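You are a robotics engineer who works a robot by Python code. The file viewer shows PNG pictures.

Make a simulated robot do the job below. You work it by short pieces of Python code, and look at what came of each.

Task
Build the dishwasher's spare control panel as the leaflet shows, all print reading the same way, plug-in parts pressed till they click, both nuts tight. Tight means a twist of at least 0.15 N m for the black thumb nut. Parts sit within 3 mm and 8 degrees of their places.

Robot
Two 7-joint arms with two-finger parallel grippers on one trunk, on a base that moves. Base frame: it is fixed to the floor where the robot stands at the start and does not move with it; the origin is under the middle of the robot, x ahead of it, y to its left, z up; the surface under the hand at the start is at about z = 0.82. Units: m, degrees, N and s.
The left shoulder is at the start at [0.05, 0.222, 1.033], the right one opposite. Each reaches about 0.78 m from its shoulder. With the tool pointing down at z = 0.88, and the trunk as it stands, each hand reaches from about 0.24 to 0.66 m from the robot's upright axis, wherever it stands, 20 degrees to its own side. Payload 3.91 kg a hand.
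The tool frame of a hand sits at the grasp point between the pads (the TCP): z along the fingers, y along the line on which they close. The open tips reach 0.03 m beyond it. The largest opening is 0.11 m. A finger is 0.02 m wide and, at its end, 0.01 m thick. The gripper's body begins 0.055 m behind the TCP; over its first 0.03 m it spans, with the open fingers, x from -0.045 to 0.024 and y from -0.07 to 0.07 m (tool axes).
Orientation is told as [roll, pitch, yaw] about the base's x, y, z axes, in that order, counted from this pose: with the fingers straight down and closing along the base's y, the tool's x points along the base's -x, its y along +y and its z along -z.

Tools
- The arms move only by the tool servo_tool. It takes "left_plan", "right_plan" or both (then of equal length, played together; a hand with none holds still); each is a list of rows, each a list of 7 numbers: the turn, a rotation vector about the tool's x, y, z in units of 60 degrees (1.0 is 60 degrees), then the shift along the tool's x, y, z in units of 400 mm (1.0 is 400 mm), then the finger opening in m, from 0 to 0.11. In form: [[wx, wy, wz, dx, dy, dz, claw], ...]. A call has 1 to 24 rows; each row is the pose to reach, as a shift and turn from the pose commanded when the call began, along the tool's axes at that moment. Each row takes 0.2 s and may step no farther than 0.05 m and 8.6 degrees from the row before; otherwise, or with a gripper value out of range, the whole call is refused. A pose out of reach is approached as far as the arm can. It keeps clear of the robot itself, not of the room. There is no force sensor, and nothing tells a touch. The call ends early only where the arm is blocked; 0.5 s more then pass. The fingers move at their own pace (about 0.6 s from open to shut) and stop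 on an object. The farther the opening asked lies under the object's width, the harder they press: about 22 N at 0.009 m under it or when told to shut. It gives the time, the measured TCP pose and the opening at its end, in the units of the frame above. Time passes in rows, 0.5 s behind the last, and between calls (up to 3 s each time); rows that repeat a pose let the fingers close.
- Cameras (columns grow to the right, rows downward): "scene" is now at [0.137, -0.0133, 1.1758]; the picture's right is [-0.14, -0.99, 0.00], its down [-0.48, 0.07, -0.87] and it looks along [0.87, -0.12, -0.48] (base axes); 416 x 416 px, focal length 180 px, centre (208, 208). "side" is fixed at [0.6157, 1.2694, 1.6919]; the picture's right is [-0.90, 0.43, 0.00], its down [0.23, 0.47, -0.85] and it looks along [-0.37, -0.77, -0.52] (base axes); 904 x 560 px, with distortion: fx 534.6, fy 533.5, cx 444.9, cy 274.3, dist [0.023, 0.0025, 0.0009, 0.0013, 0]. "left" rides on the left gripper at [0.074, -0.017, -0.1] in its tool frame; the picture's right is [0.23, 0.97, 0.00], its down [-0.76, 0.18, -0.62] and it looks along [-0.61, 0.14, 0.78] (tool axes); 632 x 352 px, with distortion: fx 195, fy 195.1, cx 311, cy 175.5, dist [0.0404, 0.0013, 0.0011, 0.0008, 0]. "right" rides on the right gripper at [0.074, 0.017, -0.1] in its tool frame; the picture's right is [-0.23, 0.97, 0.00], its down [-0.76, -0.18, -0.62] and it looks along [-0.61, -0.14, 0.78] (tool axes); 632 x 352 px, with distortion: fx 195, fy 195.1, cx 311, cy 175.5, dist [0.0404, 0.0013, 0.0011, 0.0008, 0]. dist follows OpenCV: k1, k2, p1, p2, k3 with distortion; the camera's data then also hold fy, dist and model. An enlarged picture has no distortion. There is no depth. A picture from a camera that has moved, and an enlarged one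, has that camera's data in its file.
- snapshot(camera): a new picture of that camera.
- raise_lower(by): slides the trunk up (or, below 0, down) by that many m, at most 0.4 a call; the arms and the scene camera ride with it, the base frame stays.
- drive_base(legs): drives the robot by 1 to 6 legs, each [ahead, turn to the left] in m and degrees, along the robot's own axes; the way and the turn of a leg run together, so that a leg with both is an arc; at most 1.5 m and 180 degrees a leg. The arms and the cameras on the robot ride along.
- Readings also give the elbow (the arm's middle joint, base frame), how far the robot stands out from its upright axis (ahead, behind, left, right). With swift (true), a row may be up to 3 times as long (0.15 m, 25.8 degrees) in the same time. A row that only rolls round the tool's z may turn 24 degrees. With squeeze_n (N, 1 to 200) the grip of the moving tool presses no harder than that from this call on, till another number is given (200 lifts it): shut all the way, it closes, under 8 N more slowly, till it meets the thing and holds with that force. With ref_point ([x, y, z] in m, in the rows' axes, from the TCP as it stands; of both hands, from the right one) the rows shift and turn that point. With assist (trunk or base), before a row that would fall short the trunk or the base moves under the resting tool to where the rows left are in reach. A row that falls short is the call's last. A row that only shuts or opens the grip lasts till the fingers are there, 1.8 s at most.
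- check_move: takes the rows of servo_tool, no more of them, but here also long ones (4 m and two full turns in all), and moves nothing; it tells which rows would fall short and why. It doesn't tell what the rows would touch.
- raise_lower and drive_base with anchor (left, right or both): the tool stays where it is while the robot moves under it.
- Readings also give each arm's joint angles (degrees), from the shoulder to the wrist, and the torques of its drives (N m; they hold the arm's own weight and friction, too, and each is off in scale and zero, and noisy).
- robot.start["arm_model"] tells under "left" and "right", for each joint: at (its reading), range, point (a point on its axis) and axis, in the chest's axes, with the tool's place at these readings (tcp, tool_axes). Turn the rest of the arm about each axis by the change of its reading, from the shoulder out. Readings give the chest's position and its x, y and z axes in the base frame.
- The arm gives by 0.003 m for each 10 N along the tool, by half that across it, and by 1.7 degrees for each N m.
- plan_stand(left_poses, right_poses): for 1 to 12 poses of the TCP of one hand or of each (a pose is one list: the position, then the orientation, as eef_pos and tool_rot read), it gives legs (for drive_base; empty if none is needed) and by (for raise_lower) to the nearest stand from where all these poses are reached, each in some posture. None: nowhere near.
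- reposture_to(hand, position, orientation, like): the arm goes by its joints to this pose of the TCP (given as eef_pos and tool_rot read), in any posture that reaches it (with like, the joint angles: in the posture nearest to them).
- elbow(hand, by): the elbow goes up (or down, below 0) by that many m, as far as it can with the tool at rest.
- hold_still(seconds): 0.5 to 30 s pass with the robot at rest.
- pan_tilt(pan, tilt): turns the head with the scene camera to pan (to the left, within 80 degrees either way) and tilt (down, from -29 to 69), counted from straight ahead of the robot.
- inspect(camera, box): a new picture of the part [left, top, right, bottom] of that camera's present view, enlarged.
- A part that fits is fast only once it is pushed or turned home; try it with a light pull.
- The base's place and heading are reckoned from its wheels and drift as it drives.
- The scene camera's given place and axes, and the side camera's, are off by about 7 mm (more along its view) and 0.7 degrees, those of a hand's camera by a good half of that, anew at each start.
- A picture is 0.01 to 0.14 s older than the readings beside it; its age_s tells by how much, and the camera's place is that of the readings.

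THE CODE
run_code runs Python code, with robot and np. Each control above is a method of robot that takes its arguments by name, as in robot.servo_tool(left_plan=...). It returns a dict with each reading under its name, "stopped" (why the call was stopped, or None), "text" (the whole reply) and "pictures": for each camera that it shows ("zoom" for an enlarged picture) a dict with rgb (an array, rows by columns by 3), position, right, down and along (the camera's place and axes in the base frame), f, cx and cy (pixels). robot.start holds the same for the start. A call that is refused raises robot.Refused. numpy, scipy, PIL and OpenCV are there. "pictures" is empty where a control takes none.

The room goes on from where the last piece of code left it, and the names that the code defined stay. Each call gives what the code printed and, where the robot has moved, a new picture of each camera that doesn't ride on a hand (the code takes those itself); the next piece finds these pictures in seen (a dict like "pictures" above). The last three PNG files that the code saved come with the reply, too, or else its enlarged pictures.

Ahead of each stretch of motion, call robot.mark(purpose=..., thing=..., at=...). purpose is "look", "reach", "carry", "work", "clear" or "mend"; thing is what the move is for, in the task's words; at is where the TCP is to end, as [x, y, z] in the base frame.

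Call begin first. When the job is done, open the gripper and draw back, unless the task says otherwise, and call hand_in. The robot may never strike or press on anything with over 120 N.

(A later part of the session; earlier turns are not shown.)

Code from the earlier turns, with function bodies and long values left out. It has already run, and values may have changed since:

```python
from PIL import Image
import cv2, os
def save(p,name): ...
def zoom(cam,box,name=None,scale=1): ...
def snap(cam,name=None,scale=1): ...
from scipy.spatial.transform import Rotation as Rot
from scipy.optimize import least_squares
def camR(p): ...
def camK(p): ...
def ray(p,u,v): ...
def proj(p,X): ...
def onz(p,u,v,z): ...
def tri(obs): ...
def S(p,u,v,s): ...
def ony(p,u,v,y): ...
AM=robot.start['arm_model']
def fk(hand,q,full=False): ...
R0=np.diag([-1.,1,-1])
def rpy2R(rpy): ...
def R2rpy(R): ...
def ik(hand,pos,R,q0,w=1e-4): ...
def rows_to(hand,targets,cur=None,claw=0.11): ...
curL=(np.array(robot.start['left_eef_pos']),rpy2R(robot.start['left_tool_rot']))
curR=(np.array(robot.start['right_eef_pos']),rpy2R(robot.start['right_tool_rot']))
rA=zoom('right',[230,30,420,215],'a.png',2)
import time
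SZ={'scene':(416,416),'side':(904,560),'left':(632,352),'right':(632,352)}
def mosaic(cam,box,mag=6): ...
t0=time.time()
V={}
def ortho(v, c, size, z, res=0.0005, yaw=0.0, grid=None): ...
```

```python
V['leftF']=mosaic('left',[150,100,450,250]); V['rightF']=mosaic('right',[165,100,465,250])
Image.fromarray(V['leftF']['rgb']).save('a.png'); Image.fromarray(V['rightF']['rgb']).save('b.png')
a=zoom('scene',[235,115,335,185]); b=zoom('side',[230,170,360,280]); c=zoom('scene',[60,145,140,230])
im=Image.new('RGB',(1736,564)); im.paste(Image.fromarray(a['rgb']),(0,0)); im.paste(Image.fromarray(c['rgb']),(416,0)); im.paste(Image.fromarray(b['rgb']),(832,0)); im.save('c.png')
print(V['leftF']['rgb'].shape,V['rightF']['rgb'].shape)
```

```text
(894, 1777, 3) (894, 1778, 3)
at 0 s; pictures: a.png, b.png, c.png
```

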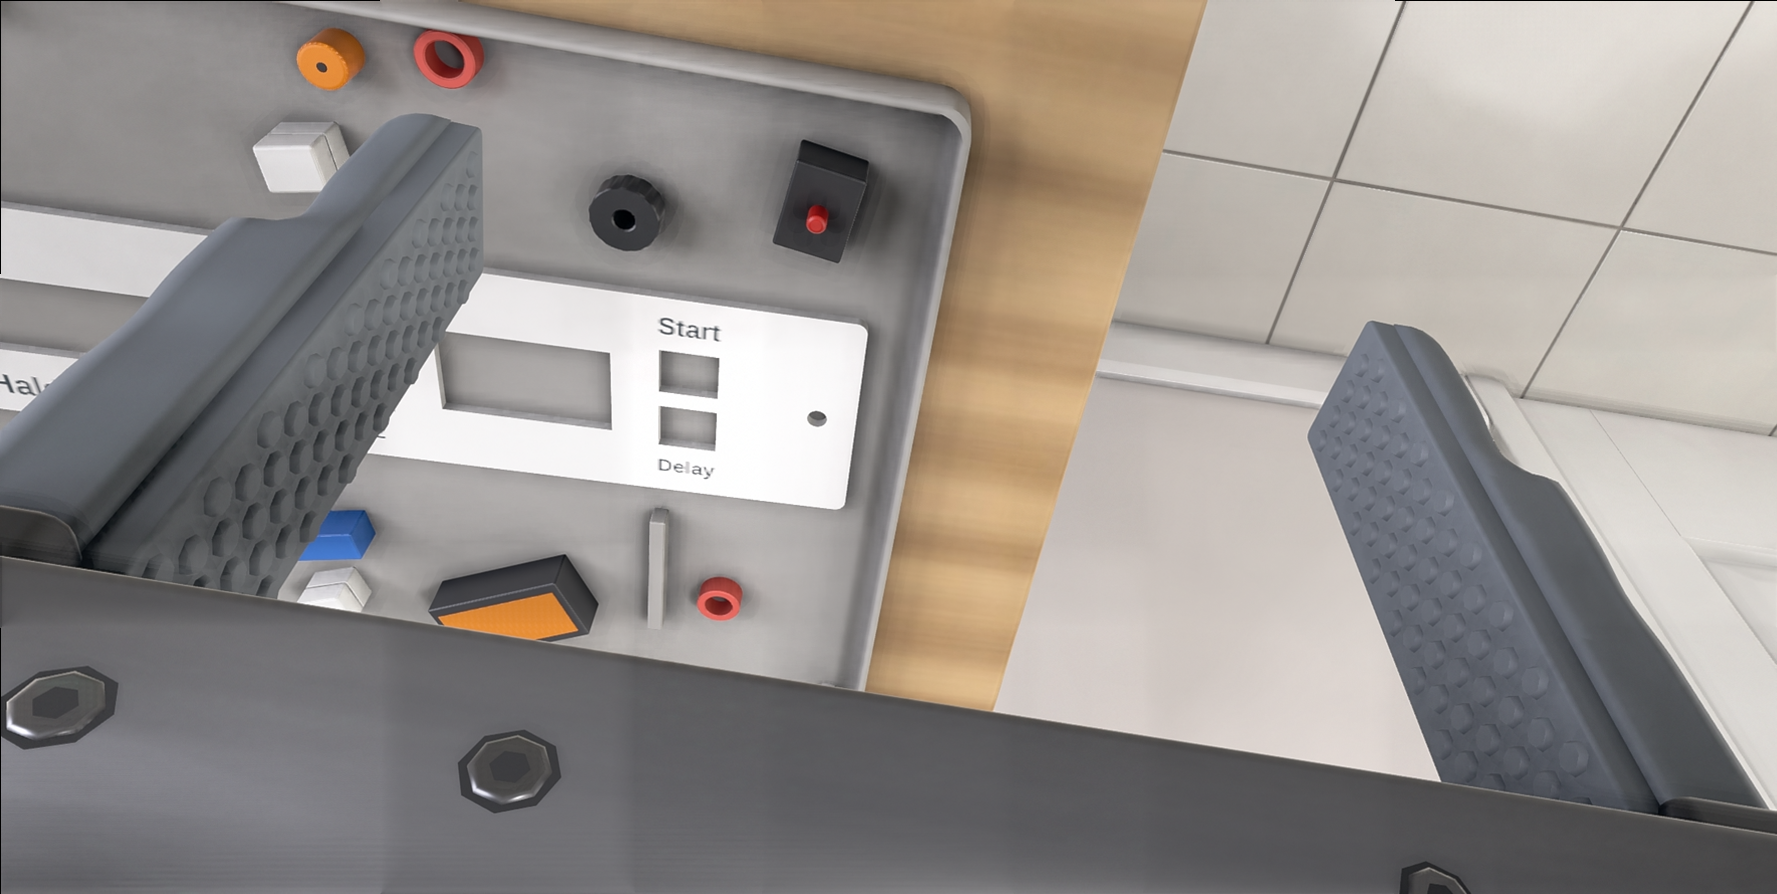

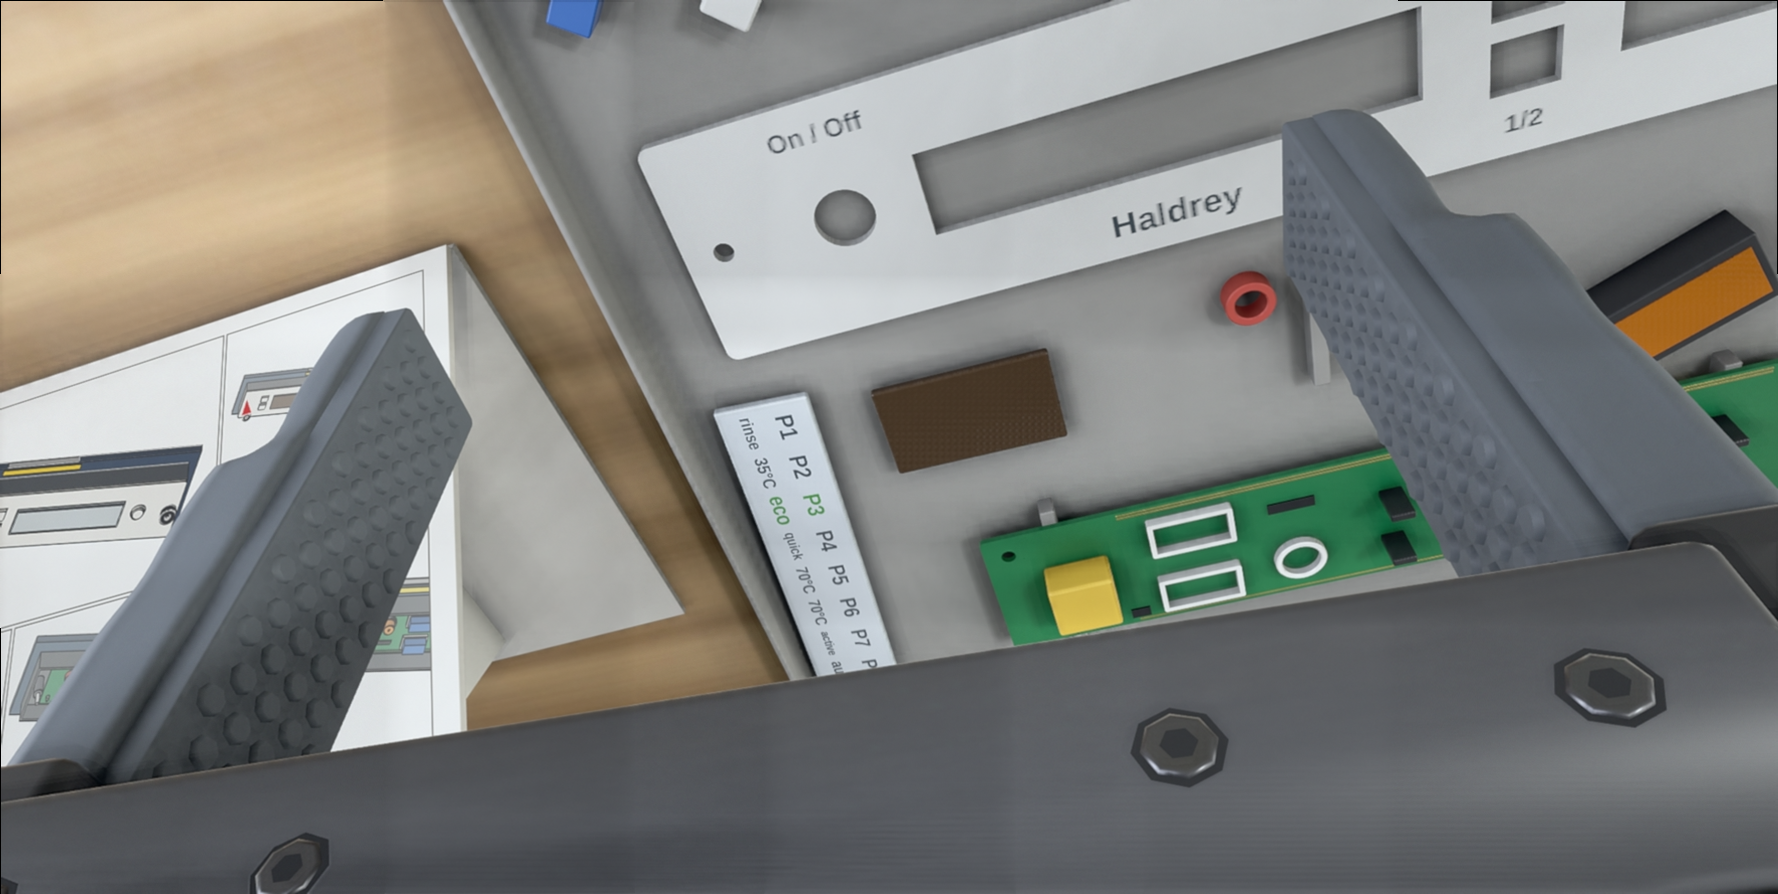

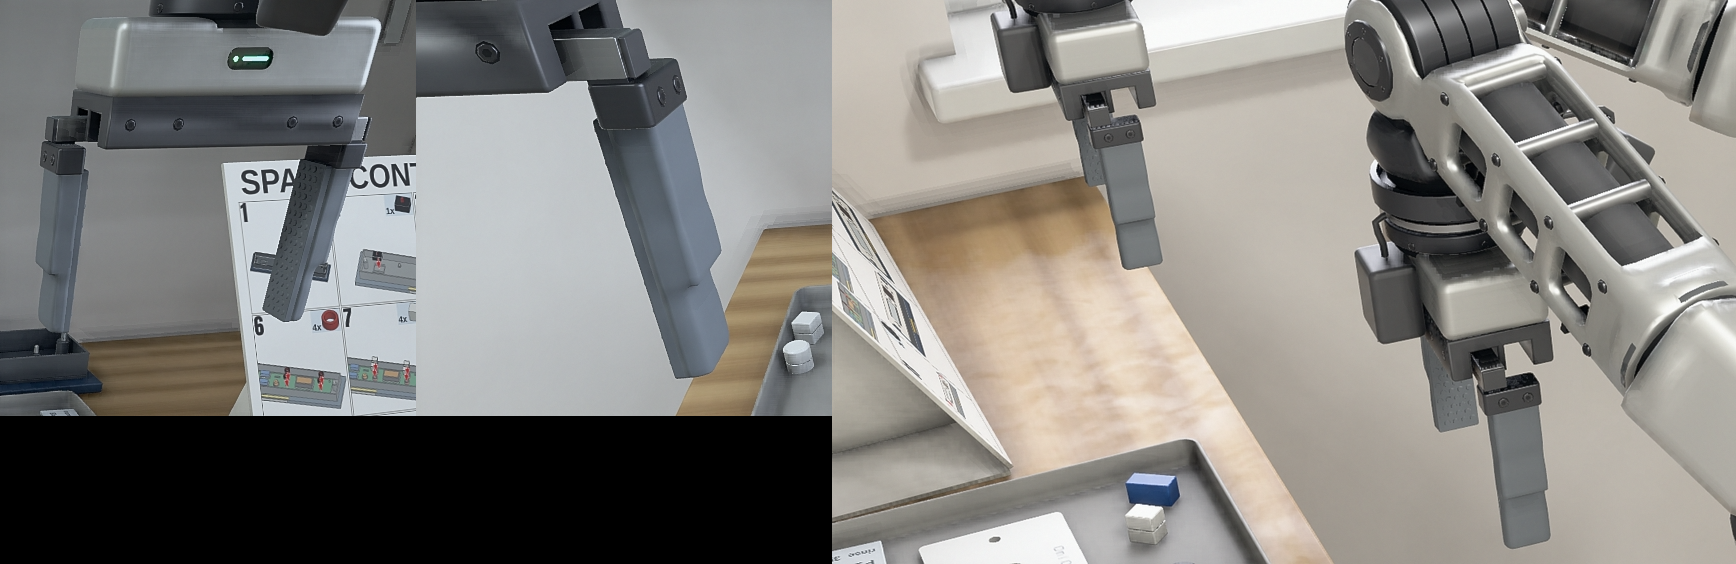

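```python
V['leftF']['tool']=V['left0']['tool']=curL; V['rightF']['tool']=V['right0']['tool']=curR
for k in ('leftF','rightF'):
    v=V[k]; p,R=v['tool']; print(k,R.T@(v['pos0']-p),'\n',(R.T@v['R0']).T)
    print(proj(v,np.array([p+R@np.array([x,y,0.03]) for y in (-.055,.055) for x in (.01,-.01)])))
def o2px(v,pt,c=(0.69,-0.075),size=(0.6,0.6),z=0.826,res=0.0005,yaw=3.6):
    a=np.radians(yaw); fw=np.array([np.cos(a),np.sin(a),0]); rt=np.array([np.sin(a),-np.cos(a),0])
    X=np.array([c[0],c[1],z])+(pt[0]*res-size[0]/2)*rt-(pt[1]*res-size[1]/2)*fw
    return proj(v,X)[0]
names='fhL fhR frd bw1 bw2 bw3 bw4 dw1 dw2 dw3 dw4 bhL bhR nut1 nut2 buz rg1 rg2 rg3 rg4 st1 st2 st3 st4'.split()
OP={'scene0':[(149.5,836),(994.5,829.5),(907,830),(534,802),(851,800),(851,861),(535,864),(298,801),(419,800),(419,869),(298,871),(286,484),(881,477),(279,966),(783.5,984.5),(455.5,1039),(209.5,621),(657.5,673),(668.5,1054),(386.5,1059),(591,218),(842,219),(842,238),(591,238)],
'side0':[(147,845),(977,832.5),(891.5,833.5),(526,810),(837,805),(838,864),(527,870),(293,809),(412,807),(413,875),(293,877),(299,525),(874,515.5),(308.5,996.5),(796.5,1010),(478.5,1063.5),(217,650),(656,697),(674.5,1067.5),(399,1073),(587,267),(829,267),(829,283),(587,283)],
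'right0':[(152,834.5),(986,827.5),(899.5,828),(534,802),(846,799),(846,857),(534,861),(299,800),(419,799),(419,866),(299,867),(278,501),(863,495),(270,976.5),(769,993.5),(446.5,1047),(206,632),(649.5,683),(663,1057),(383.5,1061.5)]}
OBS=[]
for k,l in OP.items():
    for n,pt in zip(names,l): OBS.append((k,n,*o2px(V[k],pt)))
OBS+=[('leftF','fhL',817,418.5),('leftF','nut1',623.5,219),('leftF','buz',321.5,67.5),('leftF','rg1',719,603),('leftF','rg4',445,60),('leftF','dw1',612,429),('leftF','dw2',441,408),('leftF','dw4',611,352)]
Image.fromarray(ortho(V['left0'],(0.69,-0.075),(0.6,0.6),0.826,0.0005,3.6)).save('a.png')
```

```text
leftF [ 0.0745 -0.018  -0.0994] 
 [[ 0.2259  0.9741  0.0001]
 [-0.7605  0.1764 -0.6249]
 [-0.6088  0.1411  0.7807]]
[[ 514.5836  118.7615]
 [ 514.9353  267.133 ]
 [1392.558   303.8327]
 [1327.1823  424.2038]]
rightF [ 0.0735  0.0171 -0.1012] 
 [[-0.2305  0.9731 -0.0002]
 [-0.7609 -0.1804 -0.6233]
 [-0.6066 -0.1435  0.782 ]]
[[ 438.1127  293.1101]
 [ 502.8685  413.6073]
 [1310.8675  103.6905]
 [1310.9323  252.5939]]
at 0 s; pictures: a.png
```

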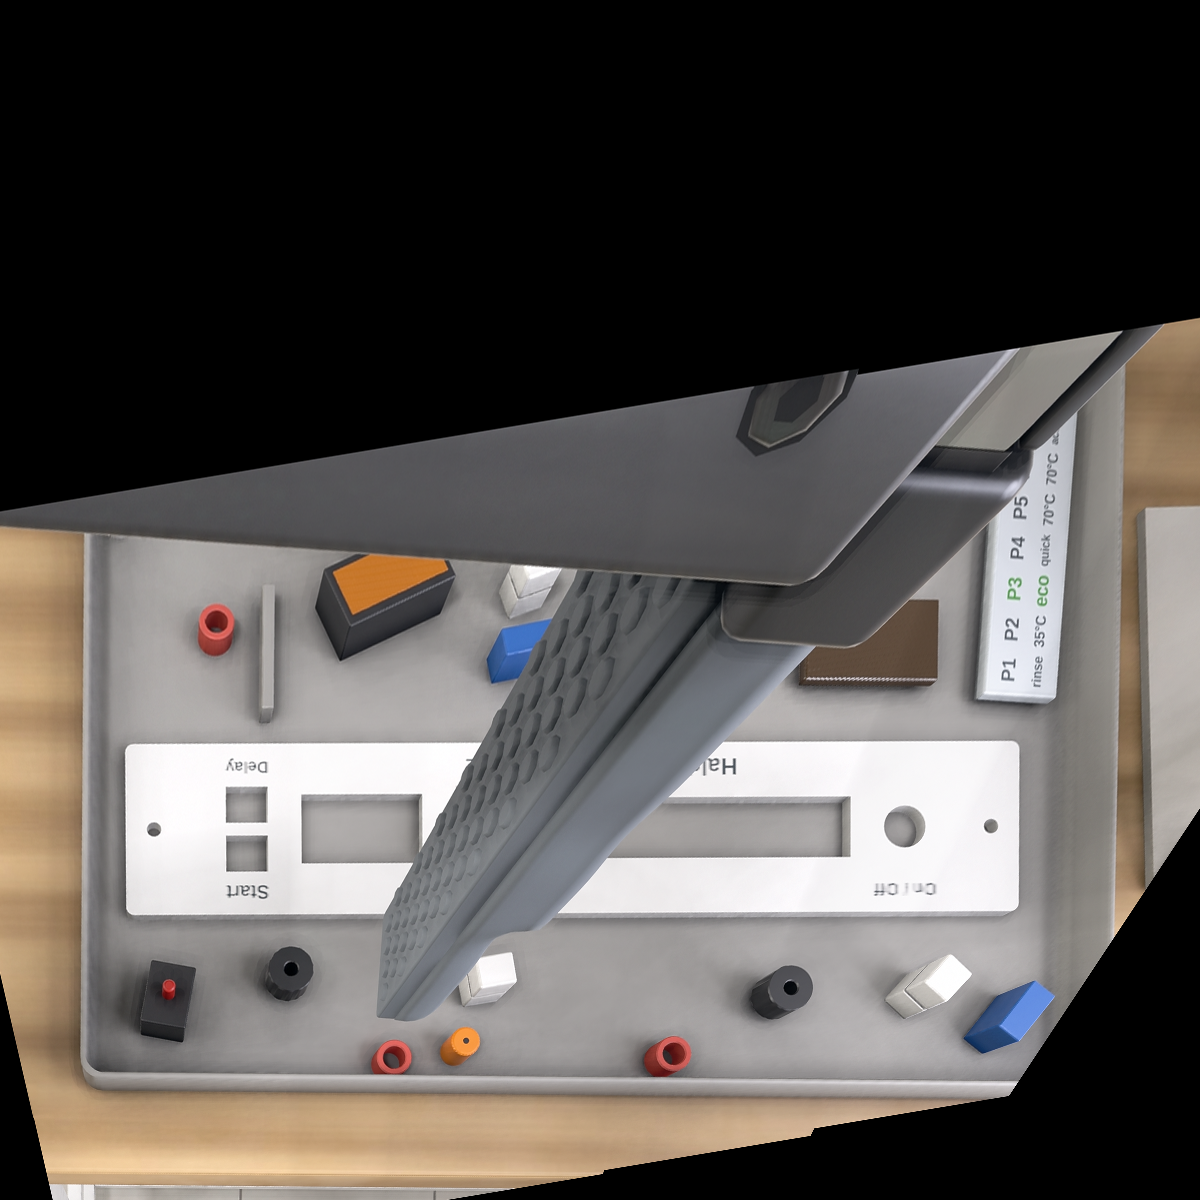

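```python
for n,pt in {'fhR':(990.5,826.5),'frd':(904.5,826),'bw2':(851,796),'bw3':(851,857),'nut2':(791,988),'rg3':(672.5,1052)}.items(): OBS.append(('left0',n,*o2px(V['left0'],pt)))
def nomM(hand):
    s=1 if hand=='left' else -1
    pos=np.array([0.074,-0.017*s,-0.1]); al=np.array([-0.6077,0.1423*s,0.7813]); al/=np.linalg.norm(al)
    rt=np.cross([0,0,1],al)*-1; rt/=np.linalg.norm(rt)
    return pos,np.array([rt,np.cross(al,rt),al]).T
print(nomM('left'),nomM('right'))
def tool_from_cam(v):
    mp,mR=nomM(v['cam']); R=v['R0']@mR.T; return v['pos0']-R@mp,R
for k in ('leftF','rightF'):
    p,R=tool_from_cam(V[k]); print(p,R2rpy(R))
CAL={c:np.zeros(6) for c in SZ}
def cor(v,d=None):
    d=CAL[v['cam']] if d is None else d
    R=v['R0']@Rot.from_rotvec(d[3:]).as_matrix(); w=dict(v)
    w['position']=v['pos0']+v['R0']@d[:3]; w['right'],w['down'],w['along']=R.T
    return w
FO={'leftF':[(482,128),(483,272),(1369,320),(1307,437)],'rightF':[(409,308),(473,424),(1283,124),(1283,268)]}
cams=['scene','side','left','right']
X0=np.array([tri([(V[k],u,v) for k,n2,u,v in OBS if n2==n])[0] for n in names])
def res(x):
    d={c:x[6*i:6*i+6] for i,c in enumerate(cams)}; zf,hw,ho=x[24:27]; X=x[27:].reshape(-1,3)
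    W={k:cor(v,d[v['cam']]) for k,v in V.items()}
    r=[]
    for k,n,u,v in OBS: r+=list((proj(W[k],X[names.index(n)])[0]-[u,v])/1.0)
    for k,l in FO.items():
        p,R=tool_from_cam(V[k]); P=np.array([p+R@np.array([xx,y,0.03]) for y in (-ho,ho) for xx in (hw,-hw)])
        r+=list(((proj(W[k],P)-np.array(l))/1.5).ravel())
    r+=list((X[:11,2]-zf)/0.0001); r+=[(hw-0.01)/0.0005,(ho-0.055)/0.0005]
    for c in cams:
        sp,sr=(0.006,0.008) if c in('scene','side') else (0.003,0.005)
        r+=list(d[c][:3]/sp)+list(d[c][3:]/sr)
    return np.array(r)
s=least_squares(res,np.r_[np.zeros(24),0.826,0.01,0.055,X0.ravel()],loss='soft_l1',x_scale=0.001)
print(np.sqrt(np.mean(s.fun**2)),s.x[24:27])
for i,c in enumerate(cams): CAL[c]=s.x[6*i:6*i+6]; print(c,CAL[c][:3]*1000,np.degrees(CAL[c][3:]))
PT=dict(zip(names,s.x[27:].reshape(-1,3)))
for n in names: print(n,PT[n])
print(s.fun[2*len(OBS):2*len(OBS)+16])
cov=np.linalg.inv(s.jac.T@s.jac); print(np.sqrt(np.diag(cov))[:30]*1000)
```

```text
(array([ 0.074, -0.017, -0.1  ]), array([[ 0.228 , -0.7607, -0.6077],
       [ 0.9737,  0.1781,  0.1423],
       [-0.    , -0.6241,  0.7813]])) (array([ 0.074,  0.017, -0.1  ]), array([[-0.228 , -0.7607, -0.6077],
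       [ 0.9737, -0.1781, -0.1423],
       [-0.    , -0.6241,  0.7813]]))
[0.3745 0.1474 1.0661] [ 0.0076  0.043  -0.1227]
[ 0.4852 -0.2009  1.0769] [ 0.1262  0.1557 -0.0491]
0.5038962676070182 [0.8264 0.0097 0.0551]
scene [ 0.1028 -1.5497  8.6756] [-0.3277 -0.4521 -0.1393]
side [-1.0766 -0.5145  0.9508] [-0.1456 -0.0623  0.3244]
left [ 1.8707 -2.235   1.4983] [ 0.0499  0.1811 -0.3223]
right [ 3.7829 -1.0917 -0.2582] [-0.0143 -0.0089 -0.2218]
fhL [0.557  0.1431 0.8264]
fhR [ 0.5883 -0.2709  0.8264]
frd [ 0.5852 -0.228   0.8264]
bw1 [ 0.5859 -0.0452  0.8264]
bw2 [ 0.5979 -0.2003  0.8264]
bw3 [ 0.5684 -0.2025  0.8264]
bw4 [ 0.5564 -0.0473  0.8264]
dw1 [0.5792 0.0714 0.8264]
dw2 [0.5837 0.0118 0.8264]
dw3 [0.5501 0.0096 0.8264]
dw4 [0.5456 0.0691 0.8264]
bhL [0.7203 0.0858 0.8337]
bhR [ 0.7423 -0.1985  0.8339]
nut1 [0.4879 0.0723 0.8364]
nut2 [ 0.4959 -0.1689  0.8359]
buz [ 0.4598 -0.0144  0.8355]
rg1 [0.6562 0.1191 0.8308]
rg2 [ 0.646  -0.0998  0.831 ]
rg3 [ 0.4631 -0.118   0.8308]
rg4 [0.4514 0.0182 0.8311]
st1 [ 0.8571 -0.0513  0.8331]
st2 [ 0.8644 -0.1713  0.8332]
st3 [ 0.8566 -0.1723  0.8328]
st4 [ 0.8493 -0.0522  0.8327]
[-0.1933 -0.3569  0.1837  0.0645  0.3647  0.2155 -0.4449 -0.2804 -0.0969 -0.3749  0.1796 -0.1932 -0.3197  0.6617  0.6307  0.1634]
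[1.217  1.601  1.0182 3.1711 2.2907 1.4628 2.8858 2.7121 4.3899 1.8935 2.0392 2.642  0.211  0.4601 1.1401 2.8624 1.1637 1.0384 0.3462 0.5058 1.1501 3.0757
 1.9229 1.2146 1.5445 0.1084 0.4176 1.1573 0.4292 1.5497]
at 0 s; pictures: none, as the robot has not moved
```

```python
from scipy.ndimage import map_coordinates, gaussian_filter1d
from PIL import ImageDraw
def Rz(deg):
    a=np.radians(deg);c,s=np.cos(a),np.sin(a);return np.array([[c,-s,0],[s,c,0],[0,0,1.]])
# an edge set: array rows [P(3), T(3), n1(3), n2(3)] ; visible if n1 or n2 faces the camera
def seg(a,b,n1=(0,0,1),n2=None,n=None,trim=0.12):
    a=np.array(a,float);b=np.array(b,float); n=n or 12
    t=np.linspace(trim,1-trim,n)[:,None]; n2=n1 if n2 is None else n2
    return np.c_[a+t*(b-a),np.tile((b-a)/(np.linalg.norm(b-a)+1e-12),(n,1)),np.tile(n1,(n,1)),np.tile(n2,(n,1))]
def rect(L,W,z,c=(0,0),n=12,mode='top',trim=0.12):
    # L along local x, W along local y ; mode top: always seen from above, 'bot': seen where outer side faces camera, 'in': where inner side faces
    C=[(L/2,-W/2),(L/2,W/2),(-L/2,W/2),(-L/2,-W/2)]; N=[(1,0,0),(0,1,0),(-1,0,0),(0,-1,0)]; o=[]
    nn=n if hasattr(n,'__len__') else (n,n)
    for i in range(4):
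        a=C[i];b=C[(i+1)%4]; nr={'top':(0,0,1),'bot':N[i],'in':tuple(-np.array(N[i])),'far':tuple(-np.array(N[i]))}[mode]
        o.append(seg((a[0]+c[0],a[1]+c[1],z),(b[0]+c[0],b[1]+c[1],z),nr,n=nn[1] if i%2==0 else nn[0],trim=trim))
    return np.vstack(o)
def circ(r,z,c=(0,0),n=36,mode='top'):
    a=np.linspace(0,2*np.pi,n,endpoint=False); d=np.c_[np.cos(a),np.sin(a),0*a]; t=np.c_[-np.sin(a),np.cos(a),0*a]
    nr={'top':np.tile([0,0,1.],(n,1)),'bot':d,'in':-d,'far':-d}[mode]
    return np.c_[d*r+[c[0],c[1],z],t,nr,nr]
def box(L,W,z0,z1,c=(0,0),n=12,nv=8,bottom=True):
    o=[rect(L,W,z1,c,n)]
    if bottom:o.append(rect(L,W,z0,c,n,'bot'))
    for sx in(1,-1):
        for sy in (1,-1): o.append(seg((c[0]+sx*L/2,c[1]+sy*W/2,z0),(c[0]+sx*L/2,c[1]+sy*W/2,z1),(sx,0,0),(0,sy,0),n=nv,trim=0.15))
    return np.vstack(o)
def cyl(r,z0,z1,cam,c=(0,0),n=36,nv=8,bottom=True):
    o=[circ(r,z1,c,n)]
    if bottom:o.append(circ(r,z0,c,n,'bot'))
    d=np.array([cam[0]-c[0],cam[1]-c[1]]); D=np.linalg.norm(d); a0=np.arctan2(d[1],d[0]); da=np.arccos(min(r/D,1))
    for s in(1,-1):
        x,y=c[0]+r*np.cos(a0+s*da),c[1]+r*np.sin(a0+s*da); o.append(seg((x,y,z0),(x,y,z1),(0,0,1),n=nv,trim=0.15))
    return np.vstack(o)
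def xf(E,R,t):
    E=E.copy()
    for i in range(4): E[:,3*i:3*i+3]=E[:,3*i:3*i+3]@R.T
    E[:,:3]+=t; return E
def hitbox(cam,P,R,t,lo,hi,eps=0.0006):
    o=R.T@(cam-t); D=(P-cam)@R; Ln=np.linalg.norm(D,axis=1); D=np.where(abs(D)<1e-12,1e-12,D)
    t1=(np.array(lo)-o)/D; t2=(np.array(hi)-o)/D; tn=np.minimum(t1,t2).max(1); tf=np.maximum(t1,t2).min(1)
    return (tn<tf)&(tn<1-eps/Ln)&(tf>0)
def gripper_occ(v):
    if 'tool' not in v or v['cam'] not in('left','right'): return []
    p,R=v['tool']; w=v.get('open',0.11)/2; m=0.0006
    o=[(R,p,(-0.045,-0.08,-0.09),(0.0245,0.08,-0.054))]
    for s in(1,-1):
        ys=sorted([s*(w-m),s*(w+0.0105)]); o.append((R,p,(-0.0105,ys[0],-0.06),(0.0105,ys[1],0.0305)))
        ys=sorted([s*(w-m),s*(w+0.017)]); o.append((R,p,(-0.0115,ys[0],-0.06),(0.0115,ys[1],0.007)))
    return o
def visible(v,E,occ=()):
    c=v['position']; D=c-E[:,:3]; D/=np.linalg.norm(D,axis=1)[:,None]
    m=((D*E[:,6:9]).sum(1)>0.08)|((D*E[:,9:12]).sum(1)>0.08)
    for b in list(occ)+gripper_occ(v): m&=~hitbox(c,E[:,:3],*b)
    uv=proj(v,E[:,:3]); h,w=v['rgb'].shape[:2]
    return m&(uv[:,0]>4)&(uv[:,1]>4)&(uv[:,0]<w-4)&(uv[:,1]<h-4)&((E[:,:3]-c)@v['along']>0.02)
def gimg(v):
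    key=id(v['rgb'])
    if key not in GC:
        if len(GC)>30: GC.clear()
        GC[key]=(v['rgb'],np.sqrt(cv2.GaussianBlur(v['rgb'].astype(np.float32),(0,0),0.8)+4)*16)
    return GC[key][1]
GC={}
def search(v,E,r):
    uv=proj(v,E[:,:3]); t=proj(v,E[:,:3]+1e-4*E[:,3:6])-uv; t/=np.linalg.norm(t,axis=1)[:,None]+1e-12; n=np.c_[-t[:,1],t[:,0]]
    s=np.arange(-r-1,r+1.01,0.5); G=gimg(v); prof=0
    for k in(-2,-1,0,1,2):
        Q=(uv[:,None]+s[None,:,None]*n[:,None]+k*t[:,None]-0.5).astype(np.float32)
        prof=prof+cv2.remap(G,Q[...,0],Q[...,1],cv2.INTER_LINEAR)/5
    g=np.linalg.norm(prof[:,2:]-prof[:,:-2],axis=2)/1.732; ss=s[1:-1]
    pk=np.zeros_like(g,bool); pk[:,1:-1]=(g[:,1:-1]>=g[:,2:])&(g[:,1:-1]>=g[:,:-2])
    sc=np.where(pk,g*np.exp(-0.5*(ss/(0.8*r))**2),0); j=sc.argmax(1).clip(1,len(ss)-2); i=np.arange(len(E))
    a,b,c=g[i,j-1],g[i,j],g[i,j+1]; off=ss[j]+0.5*np.clip(0.5*(a-c)/np.minimum(a-2*b+c,-1e-6),-1,1)
    w=np.clip((b-1.2)/6,0,1)*(sc.max(1)>0)
    return uv+off[:,None]*n,n,w
def fit(model,x0,views,free=None,radii=(10,6,4,3),occ=(),prior=None,verbose=True,vfun=None):
    # model(x:dict, campos)->E in world ; vfun(x,i,view)->view lets the cameras vary
    x=dict(x0); free=list(x) if free is None else (free.split() if isinstance(free,str) else free)
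    sc=np.array([1. if k.startswith(('yaw','rol','pit')) else 0.001 for k in free]); prior=prior or {}
    gv=(lambda x,i,v:v) if vfun is None else vfun
    for r in radii:
        M=[]
        for i,v0 in enumerate(views):
            v=gv(x,i,v0); E=model(x,v['position']); m=visible(v,E,occ(x) if callable(occ) else occ)
            if m.sum()==0: continue
            q,n,w=search(v,E[m],r); M.append((i,m,q,n,w))
        base=np.array([x[k] for k in free])
        def f(d):
            y=dict(x); y.update(zip(free,base+d*sc)); o=[]
            for i,m,q,n,w in M:
                v=gv(y,i,views[i]); o.append(((proj(v,model(y,v['position'])[m,:3])-q)*n).sum(1)*np.sqrt(w))
            o.append([(y[k]-x0[k])/sg for k,sg in prior.items()]); o.append(d*0.02); return np.concatenate(o)
        s=least_squares(f,np.zeros(len(free)),loss='cauchy',f_scale=max(r/4,0.7),max_nfev=25,diff_step=None)
        x.update(zip(free,base+s.x*sc))
    nE=sum(len(a[2]) for a in M); W=np.concatenate([a[4] for a in M]); e=s.fun[:nE]
    try: sd=np.sqrt(np.diag(np.linalg.inv(s.jac.T@s.jac)))
    except: sd=np.zeros(len(free))
    if verbose: print(' '.join('%s=%.2f(%.2f)'%(k,x[k]/c,d) for k,c,d in zip(free,sc,sd)),'| n',int((W>0.2).sum()),'/',nE,'inl %.2f med %.2f'%(np.mean(abs(e[W>0.2])<1.2),np.median(abs(e[W>0.2]))))
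    return x
def overlay(v,Es,size=400,margin=25,occ=(),cols=((255,0,255),(0,255,255),(255,255,0)),center=None,half=None):
    if isinstance(Es,np.ndarray): Es=[Es]
    U=[proj(v,E[visible(v,E,occ),:3]) for E in Es]; A=proj(v,np.vstack(Es)[:,:3])
    c=(A.min(0)+A.max(0))/2 if center is None else proj(v,center)[0]; hf=(A.max(0)-A.min(0)).max()/2+margin if half is None else half
    sz=(size,size) if np.isscalar(size) else size
    if not np.isscalar(size) and half is None: s=min(sz[0]/(np.ptp(A[:,0])+2*margin),sz[1]/(np.ptp(A[:,1])+2*margin))
    else: s=sz[0]/(2*hf)
    o=c-np.array(sz)/2/s
    im=cv2.warpAffine(v['rgb'],np.array([[s,0,(0.5-o[0])*s-0.5],[0,s,(0.5-o[1])*s-0.5]]),sz,flags=cv2.INTER_CUBIC)
    for u,col in zip(U,cols*5):
        for q in (u-o)*s-0.5: cv2.circle(im,(int(q[0]*16),int(q[1]*16)),16,col,-1,cv2.LINE_AA,4)
    return im
def sheet(ims,ncol,name):
    h=max(i.shape[0] for i in ims);w=max(i.shape[1] for i in ims); nr=-(-len(ims)//ncol); S_=np.zeros((nr*h,ncol*w,3),np.uint8)
    for k,i in enumerate(ims): S_[(k//ncol)*h:(k//ncol)*h+i.shape[0],(k%ncol)*w:(k%ncol)*w+i.shape[1]]=i
    Image.fromarray(S_).save(name)
def posed(local):
    def m(x,cam):
        R=Rz(x.get('yaw',0)); 
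        if 'roll' in x: R=R@Rot.from_euler('xy',[x['roll'],x['pitch']],degrees=True).as_matrix()
        t=np.array([x['x'],x['y'],x['z']]); return xf(local(x,R.T@(cam-t)),R,t)
    return m
# local y = the long side
mBox=posed(lambda x,c:box(x['W'],x['L'],0,x['H']))
mRing=posed(lambda x,c:np.vstack([cyl(x['r'],0,x['H'],c),circ(x['ri'],x['H'],n=24)]))
mCyl=posed(lambda x,c:cyl(x['r'],0,x['H'],c))
W0=[cor(V[k]) for k in('scene0','side0','right0','left0')]
Image.fromarray(ortho(W0[2],(0.62,-0.075),(0.56,0.44),0.840,0.0005,0)).save('a.png')
Image.fromarray(ortho(W0[1],(0.62,-0.075),(0.56,0.44),0.840,0.0005,0)).save('b.png')
Image.fromarray(ortho(W0[0],(0.62,-0.075),(0.56,0.44),0.840,0.0005,0)).save('c.png')
```

```text
at 0 s; pictures: a.png, b.png, c.png
```

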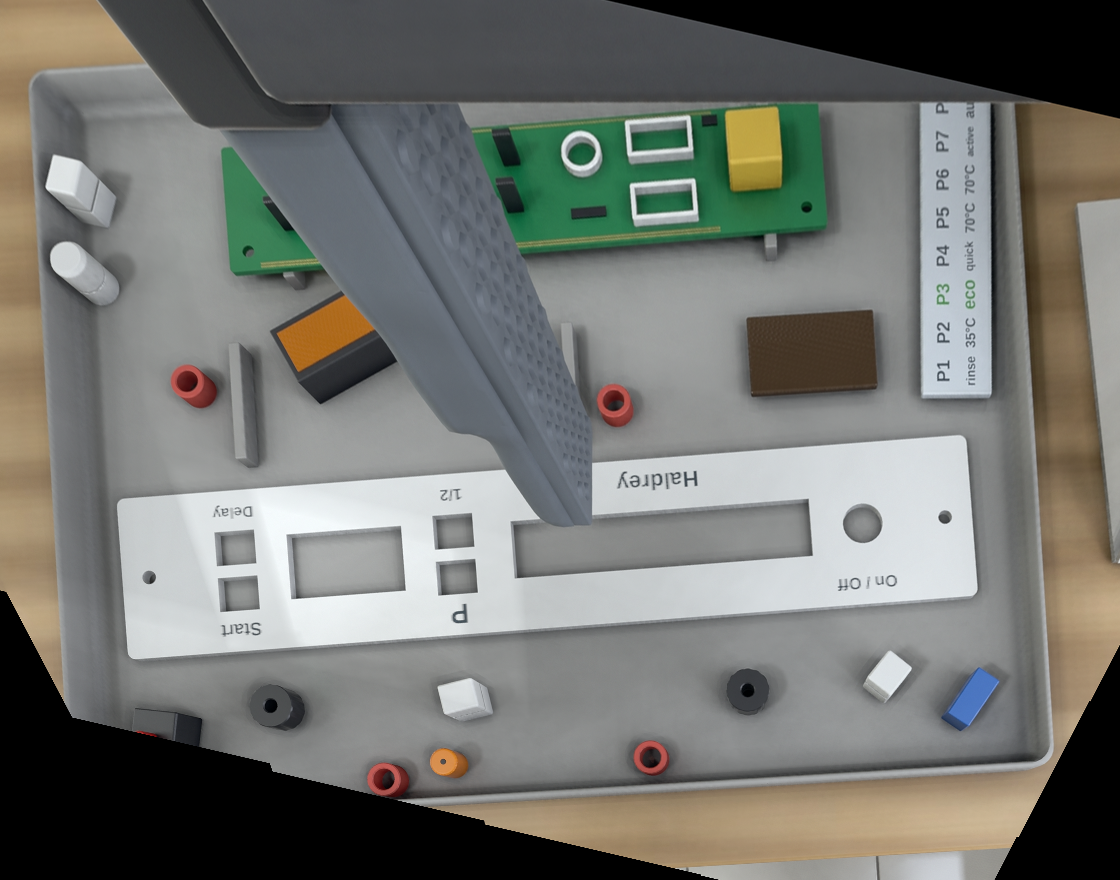

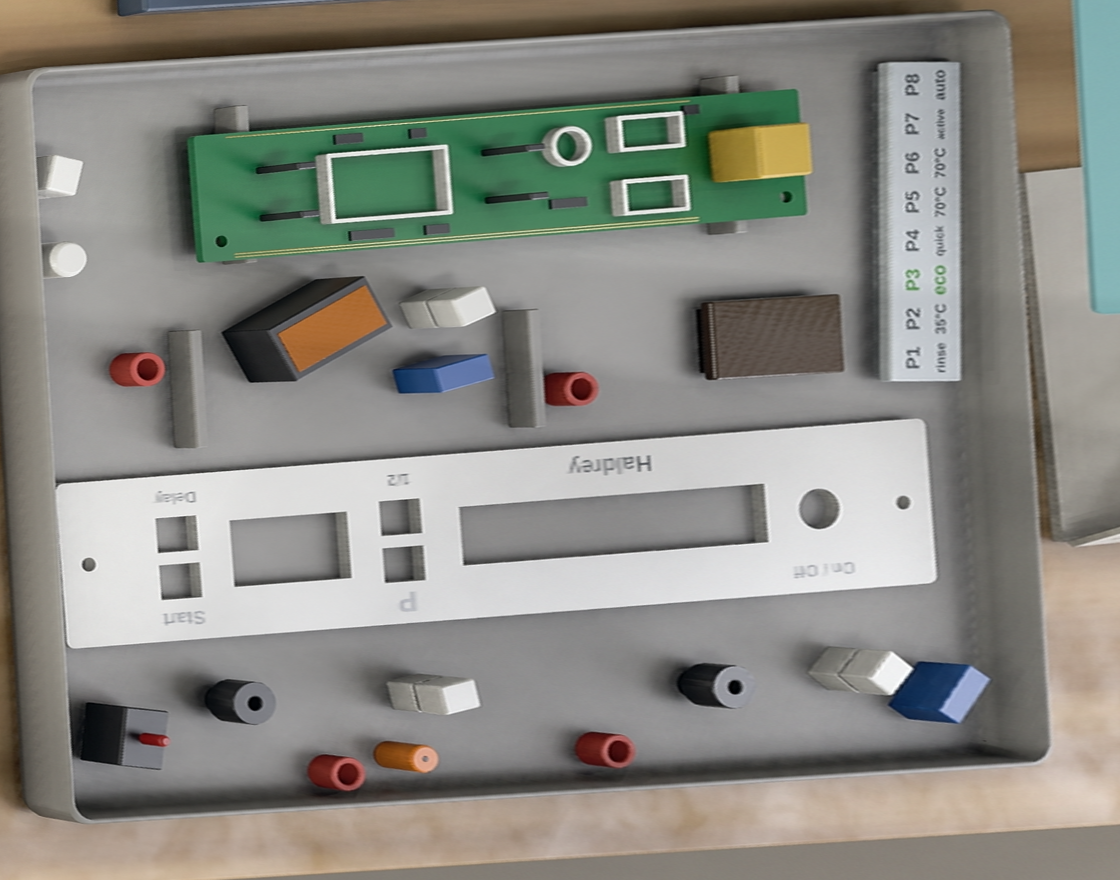

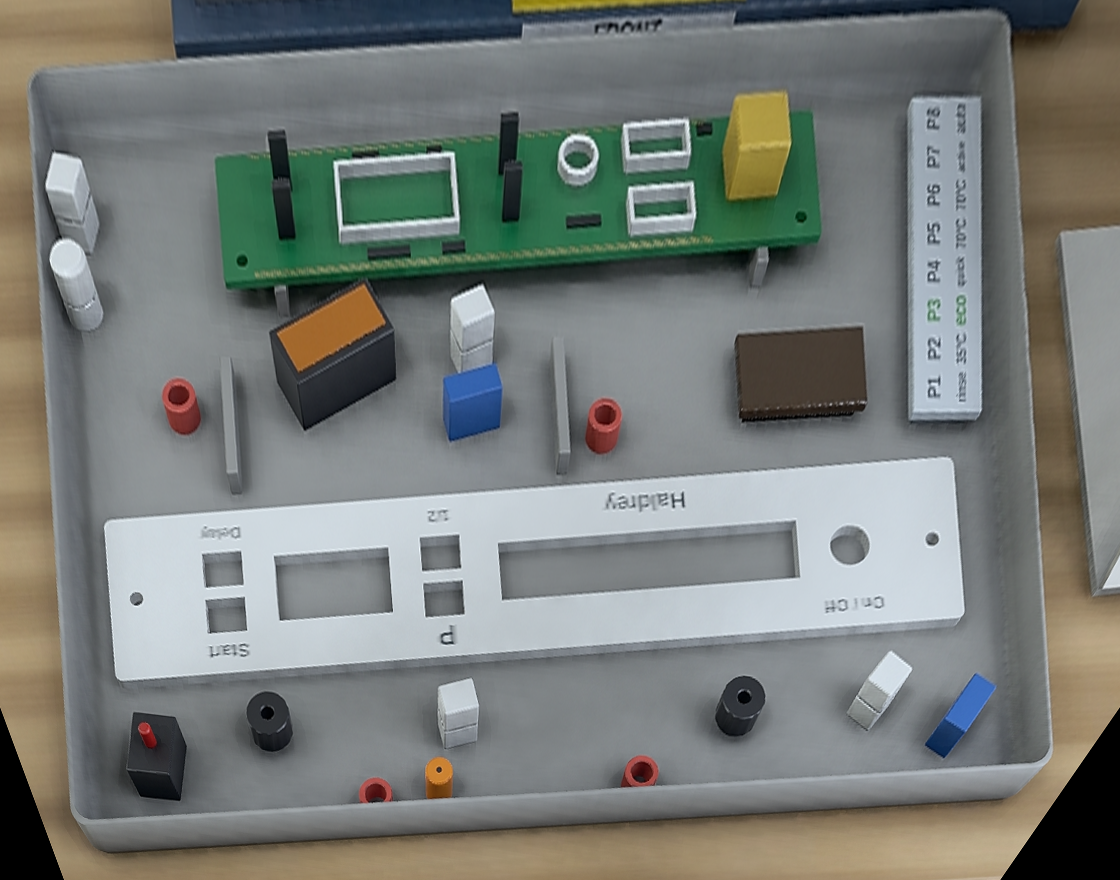

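```python
def o2(v,pt): return o2px(v,pt,(0.62,-0.075),(0.56,0.44),0.840,0.0005,0)
def t3(r=None,s=None,c=None): return tri([(W0[i],*o2(W0[i],p)) for i,p in ((2,r),(1,s),(0,c)) if p])[0]
ZF=0.8222
ini={'key1':(t3((65,176),(62,175),(64,172)),77.5,.018,.015),'key2':(t3(None,(474,305),(472,304)),22.7,.018,.015),'key3':(t3((458,696),(461,694),(459,696)),11,.018,.015),'key4':(t3((889,671),(893,672),(892,672)),50,.018,.015),
'relA':(t3(None,(465,372),(472,383)),13,.028,.013),'relB':(t3((972,699),(963,692),(968,701)),53,.028,.013),'disp':(t3(None,(332,328),(330,325)),29,.055,.029),'switch':(t3(None,(145,738),(152,741)),84,.029,.02)}
P={}; ims=[]
for k,(c,yw,L,Wd) in ini.items():
    print(k,end=' '); P[k]=fit(mBox,dict(x=c[0],y=c[1],z=ZF,yaw=yw,L=L,W=Wd,H=c[2]-ZF),W0,radii=(6,4,3,2))
    ims+=[overlay(v,mBox(P[k],v['position']),200,10) for v in W0]
sheet(ims,8,'a.png'); ims=[]
for k,r,ri in [('nut1',.0105,.003),('nut2',.0105,.003),('buz',.007,.0014),('rg1',.0085,.0055),('rg2',.0085,.0055),('rg3',.0085,.0055),('rg4',.0085,.0055)]:
    c=PT[k]; print(k,end=' '); P[k]=fit(mRing,dict(x=c[0],y=c[1],z=ZF,r=r,ri=ri,H=c[2]-ZF),W0,radii=(4,3,2))
    ims+=[overlay(v,mRing(P[k],v['position']),200,10) for v in W0]
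c=t3((67,259),(67,259),(67,257)); P['btn']=fit(mCyl,dict(x=c[0],y=c[1],z=ZF,r=.0085,H=c[2]-ZF),W0,radii=(4,3,2)); ims+=[overlay(v,mCyl(P['btn'],v['position']),200,10) for v in W0]
sheet(ims,8,'b.png')
```

```text
key1 x=752.36(0.10) y=173.18(0.09) z=822.36(0.16) yaw=75.29(0.70) L=17.55(0.13) W=14.70(0.18) H=17.86(0.16) | n 240 / 288 inl 0.97 med 0.39
key2 x=686.87(0.08) y=-31.29(0.10) z=823.65(0.22) yaw=23.22(0.58) L=17.66(0.20) W=14.53(0.14) H=16.90(0.26) | n 229 / 237 inl 0.89 med 0.35
key3 x=491.67(0.06) y=-24.16(0.04) z=822.65(0.12) yaw=13.46(0.36) L=17.93(0.08) W=14.52(0.11) H=17.62(0.15) | n 348 / 362 inl 0.86 med 0.28
key4 x=503.51(0.07) y=-240.14(0.07) z=822.42(0.14) yaw=50.48(0.38) L=17.87(0.12) W=14.96(0.09) H=17.49(0.16) | n 348 / 364 inl 0.80 med 0.51
relA x=653.31(0.09) y=-31.53(0.10) z=822.83(0.14) yaw=15.38(0.52) L=27.41(0.17) W=12.55(0.18) H=14.44(0.18) | n 222 / 225 inl 0.89 med 0.31
relB x=492.63(0.05) y=-283.14(0.09) z=821.78(0.12) yaw=55.02(0.25) L=27.67(0.10) W=12.49(0.08) H=14.41(0.12) | n 359 / 364 inl 0.88 med 0.50
disp x=675.75(0.06) y=39.30(0.07) z=822.71(0.11) yaw=29.60(0.16) L=55.22(0.14) W=28.99(0.13) H=16.95(0.13) | n 308 / 312 inl 0.86 med 0.27
switch x=470.64(0.06) y=130.36(0.06) z=823.02(0.12) yaw=83.83(0.25) L=29.54(0.10) W=21.40(0.10) H=14.62(0.14) | n 272 / 292 inl 0.94 med 0.36
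nut1 x=487.82(0.05) y=72.34(0.05) z=822.99(0.24) r=10.70(0.04) ri=3.19(0.05) H=13.13(0.25) | n 347 / 368 inl 0.87 med 0.46
nut2 x=495.86(0.05) y=-168.81(0.05) z=822.71(0.21) r=10.69(0.04) ri=3.17(0.05) H=12.97(0.22) | n 334 / 364 inl 0.90 med 0.47
buz x=459.71(0.03) y=-14.48(0.04) z=822.76(0.15) r=6.88(0.03) ri=1.31(0.05) H=12.33(0.17) | n 365 / 370 inl 0.87 med 0.43
rg1 x=655.78(0.05) y=119.18(0.05) z=822.98(0.11) r=8.51(0.04) ri=5.27(0.06) H=7.93(0.12) | n 348 / 371 inl 0.91 med 0.22
rg2 x=645.75(0.07) y=-99.81(0.05) z=823.21(0.19) r=8.52(0.05) ri=5.29(0.07) H=7.78(0.19) | n 272 / 278 inl 0.99 med 0.24
rg3 x=462.77(0.03) y=-118.55(0.03) z=822.73(0.15) r=8.54(0.03) ri=5.38(0.04) H=7.89(0.16) | n 346 / 367 inl 0.95 med 0.33
rg4 x=451.35(0.03) y=18.10(0.03) z=823.12(0.13) r=8.55(0.03) ri=5.37(0.04) H=7.88(0.14) | n 338 / 368 inl 0.96 med 0.35
x=710.40(0.08) y=171.03(0.08) z=823.02(0.16) r=9.03(0.04) H=16.85(0.17) | n 187 / 217 inl 0.93 med 0.23
at 0 s; pictures: a.png, b.png
```

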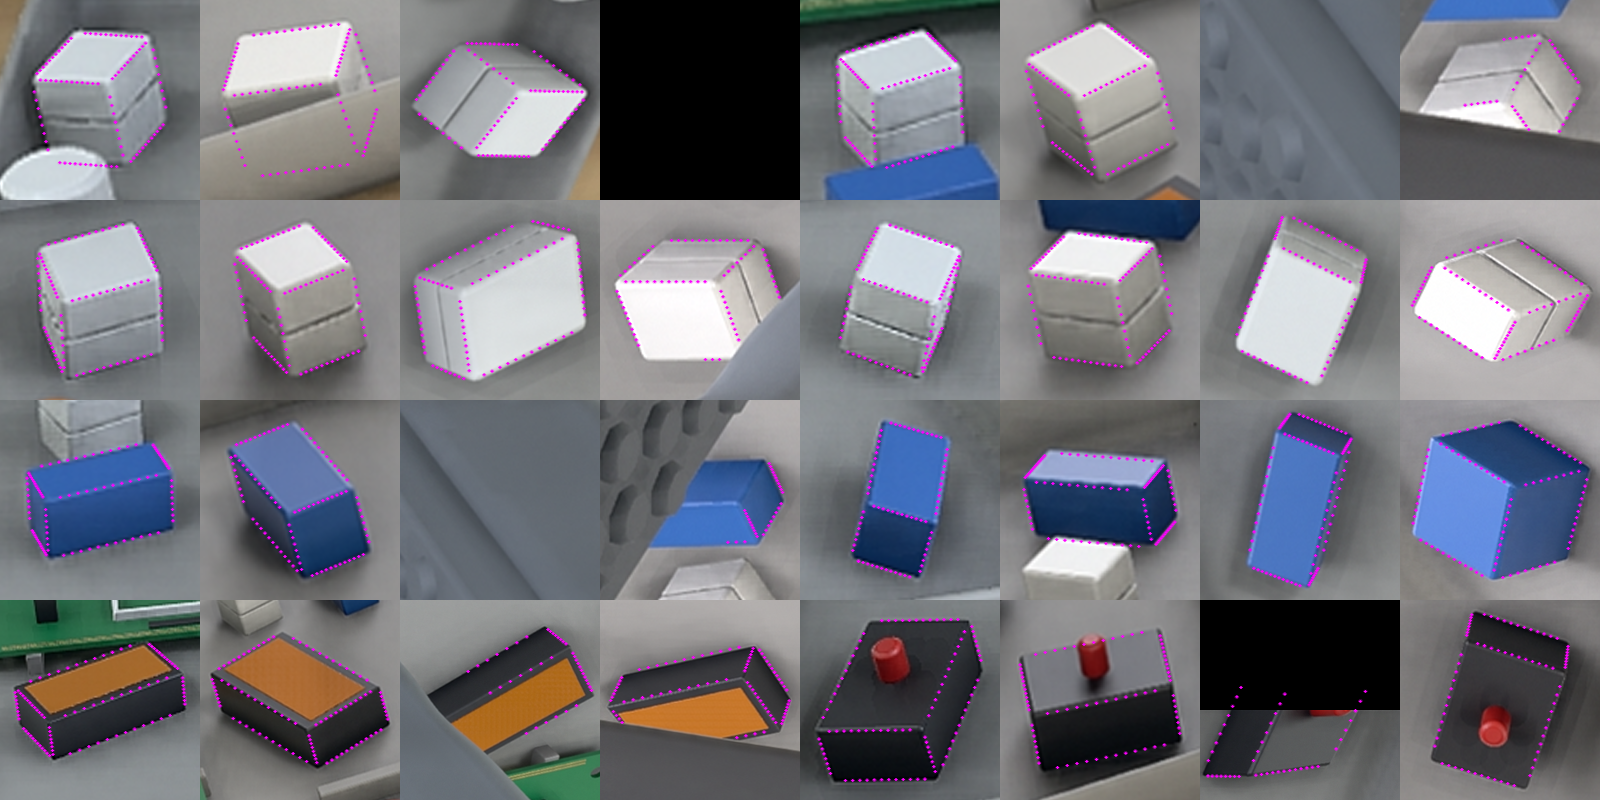

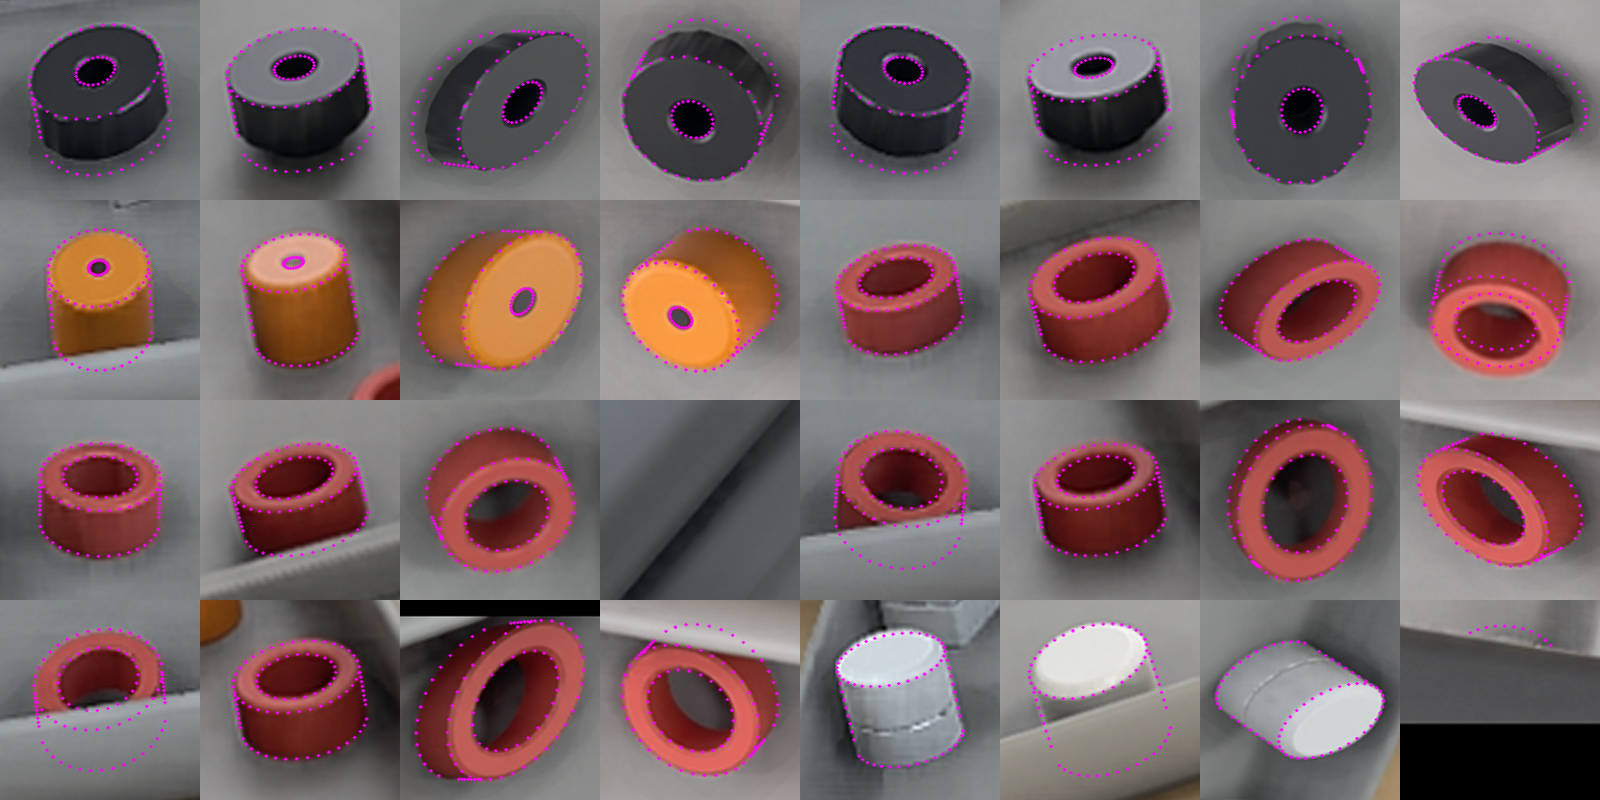

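```python
ims=[ortho(W0[i],(0.753,-0.055),(0.34,0.11),0.834,0.0002,4.4) for i in (1,0,2)]
sheet(ims,1,'a.png')
ims=[ortho(W0[1],(0.905,-0.11),(0.50,0.14),z,0.0003,3.6) for z in (0.838,0.864)]+[ortho(W0[0],(0.905,-0.11),(0.50,0.14),0.864,0.0003,3.6)]
sheet(ims,1,'b.png')
```

```text
at 0 s; pictures: a.png, b.png
```

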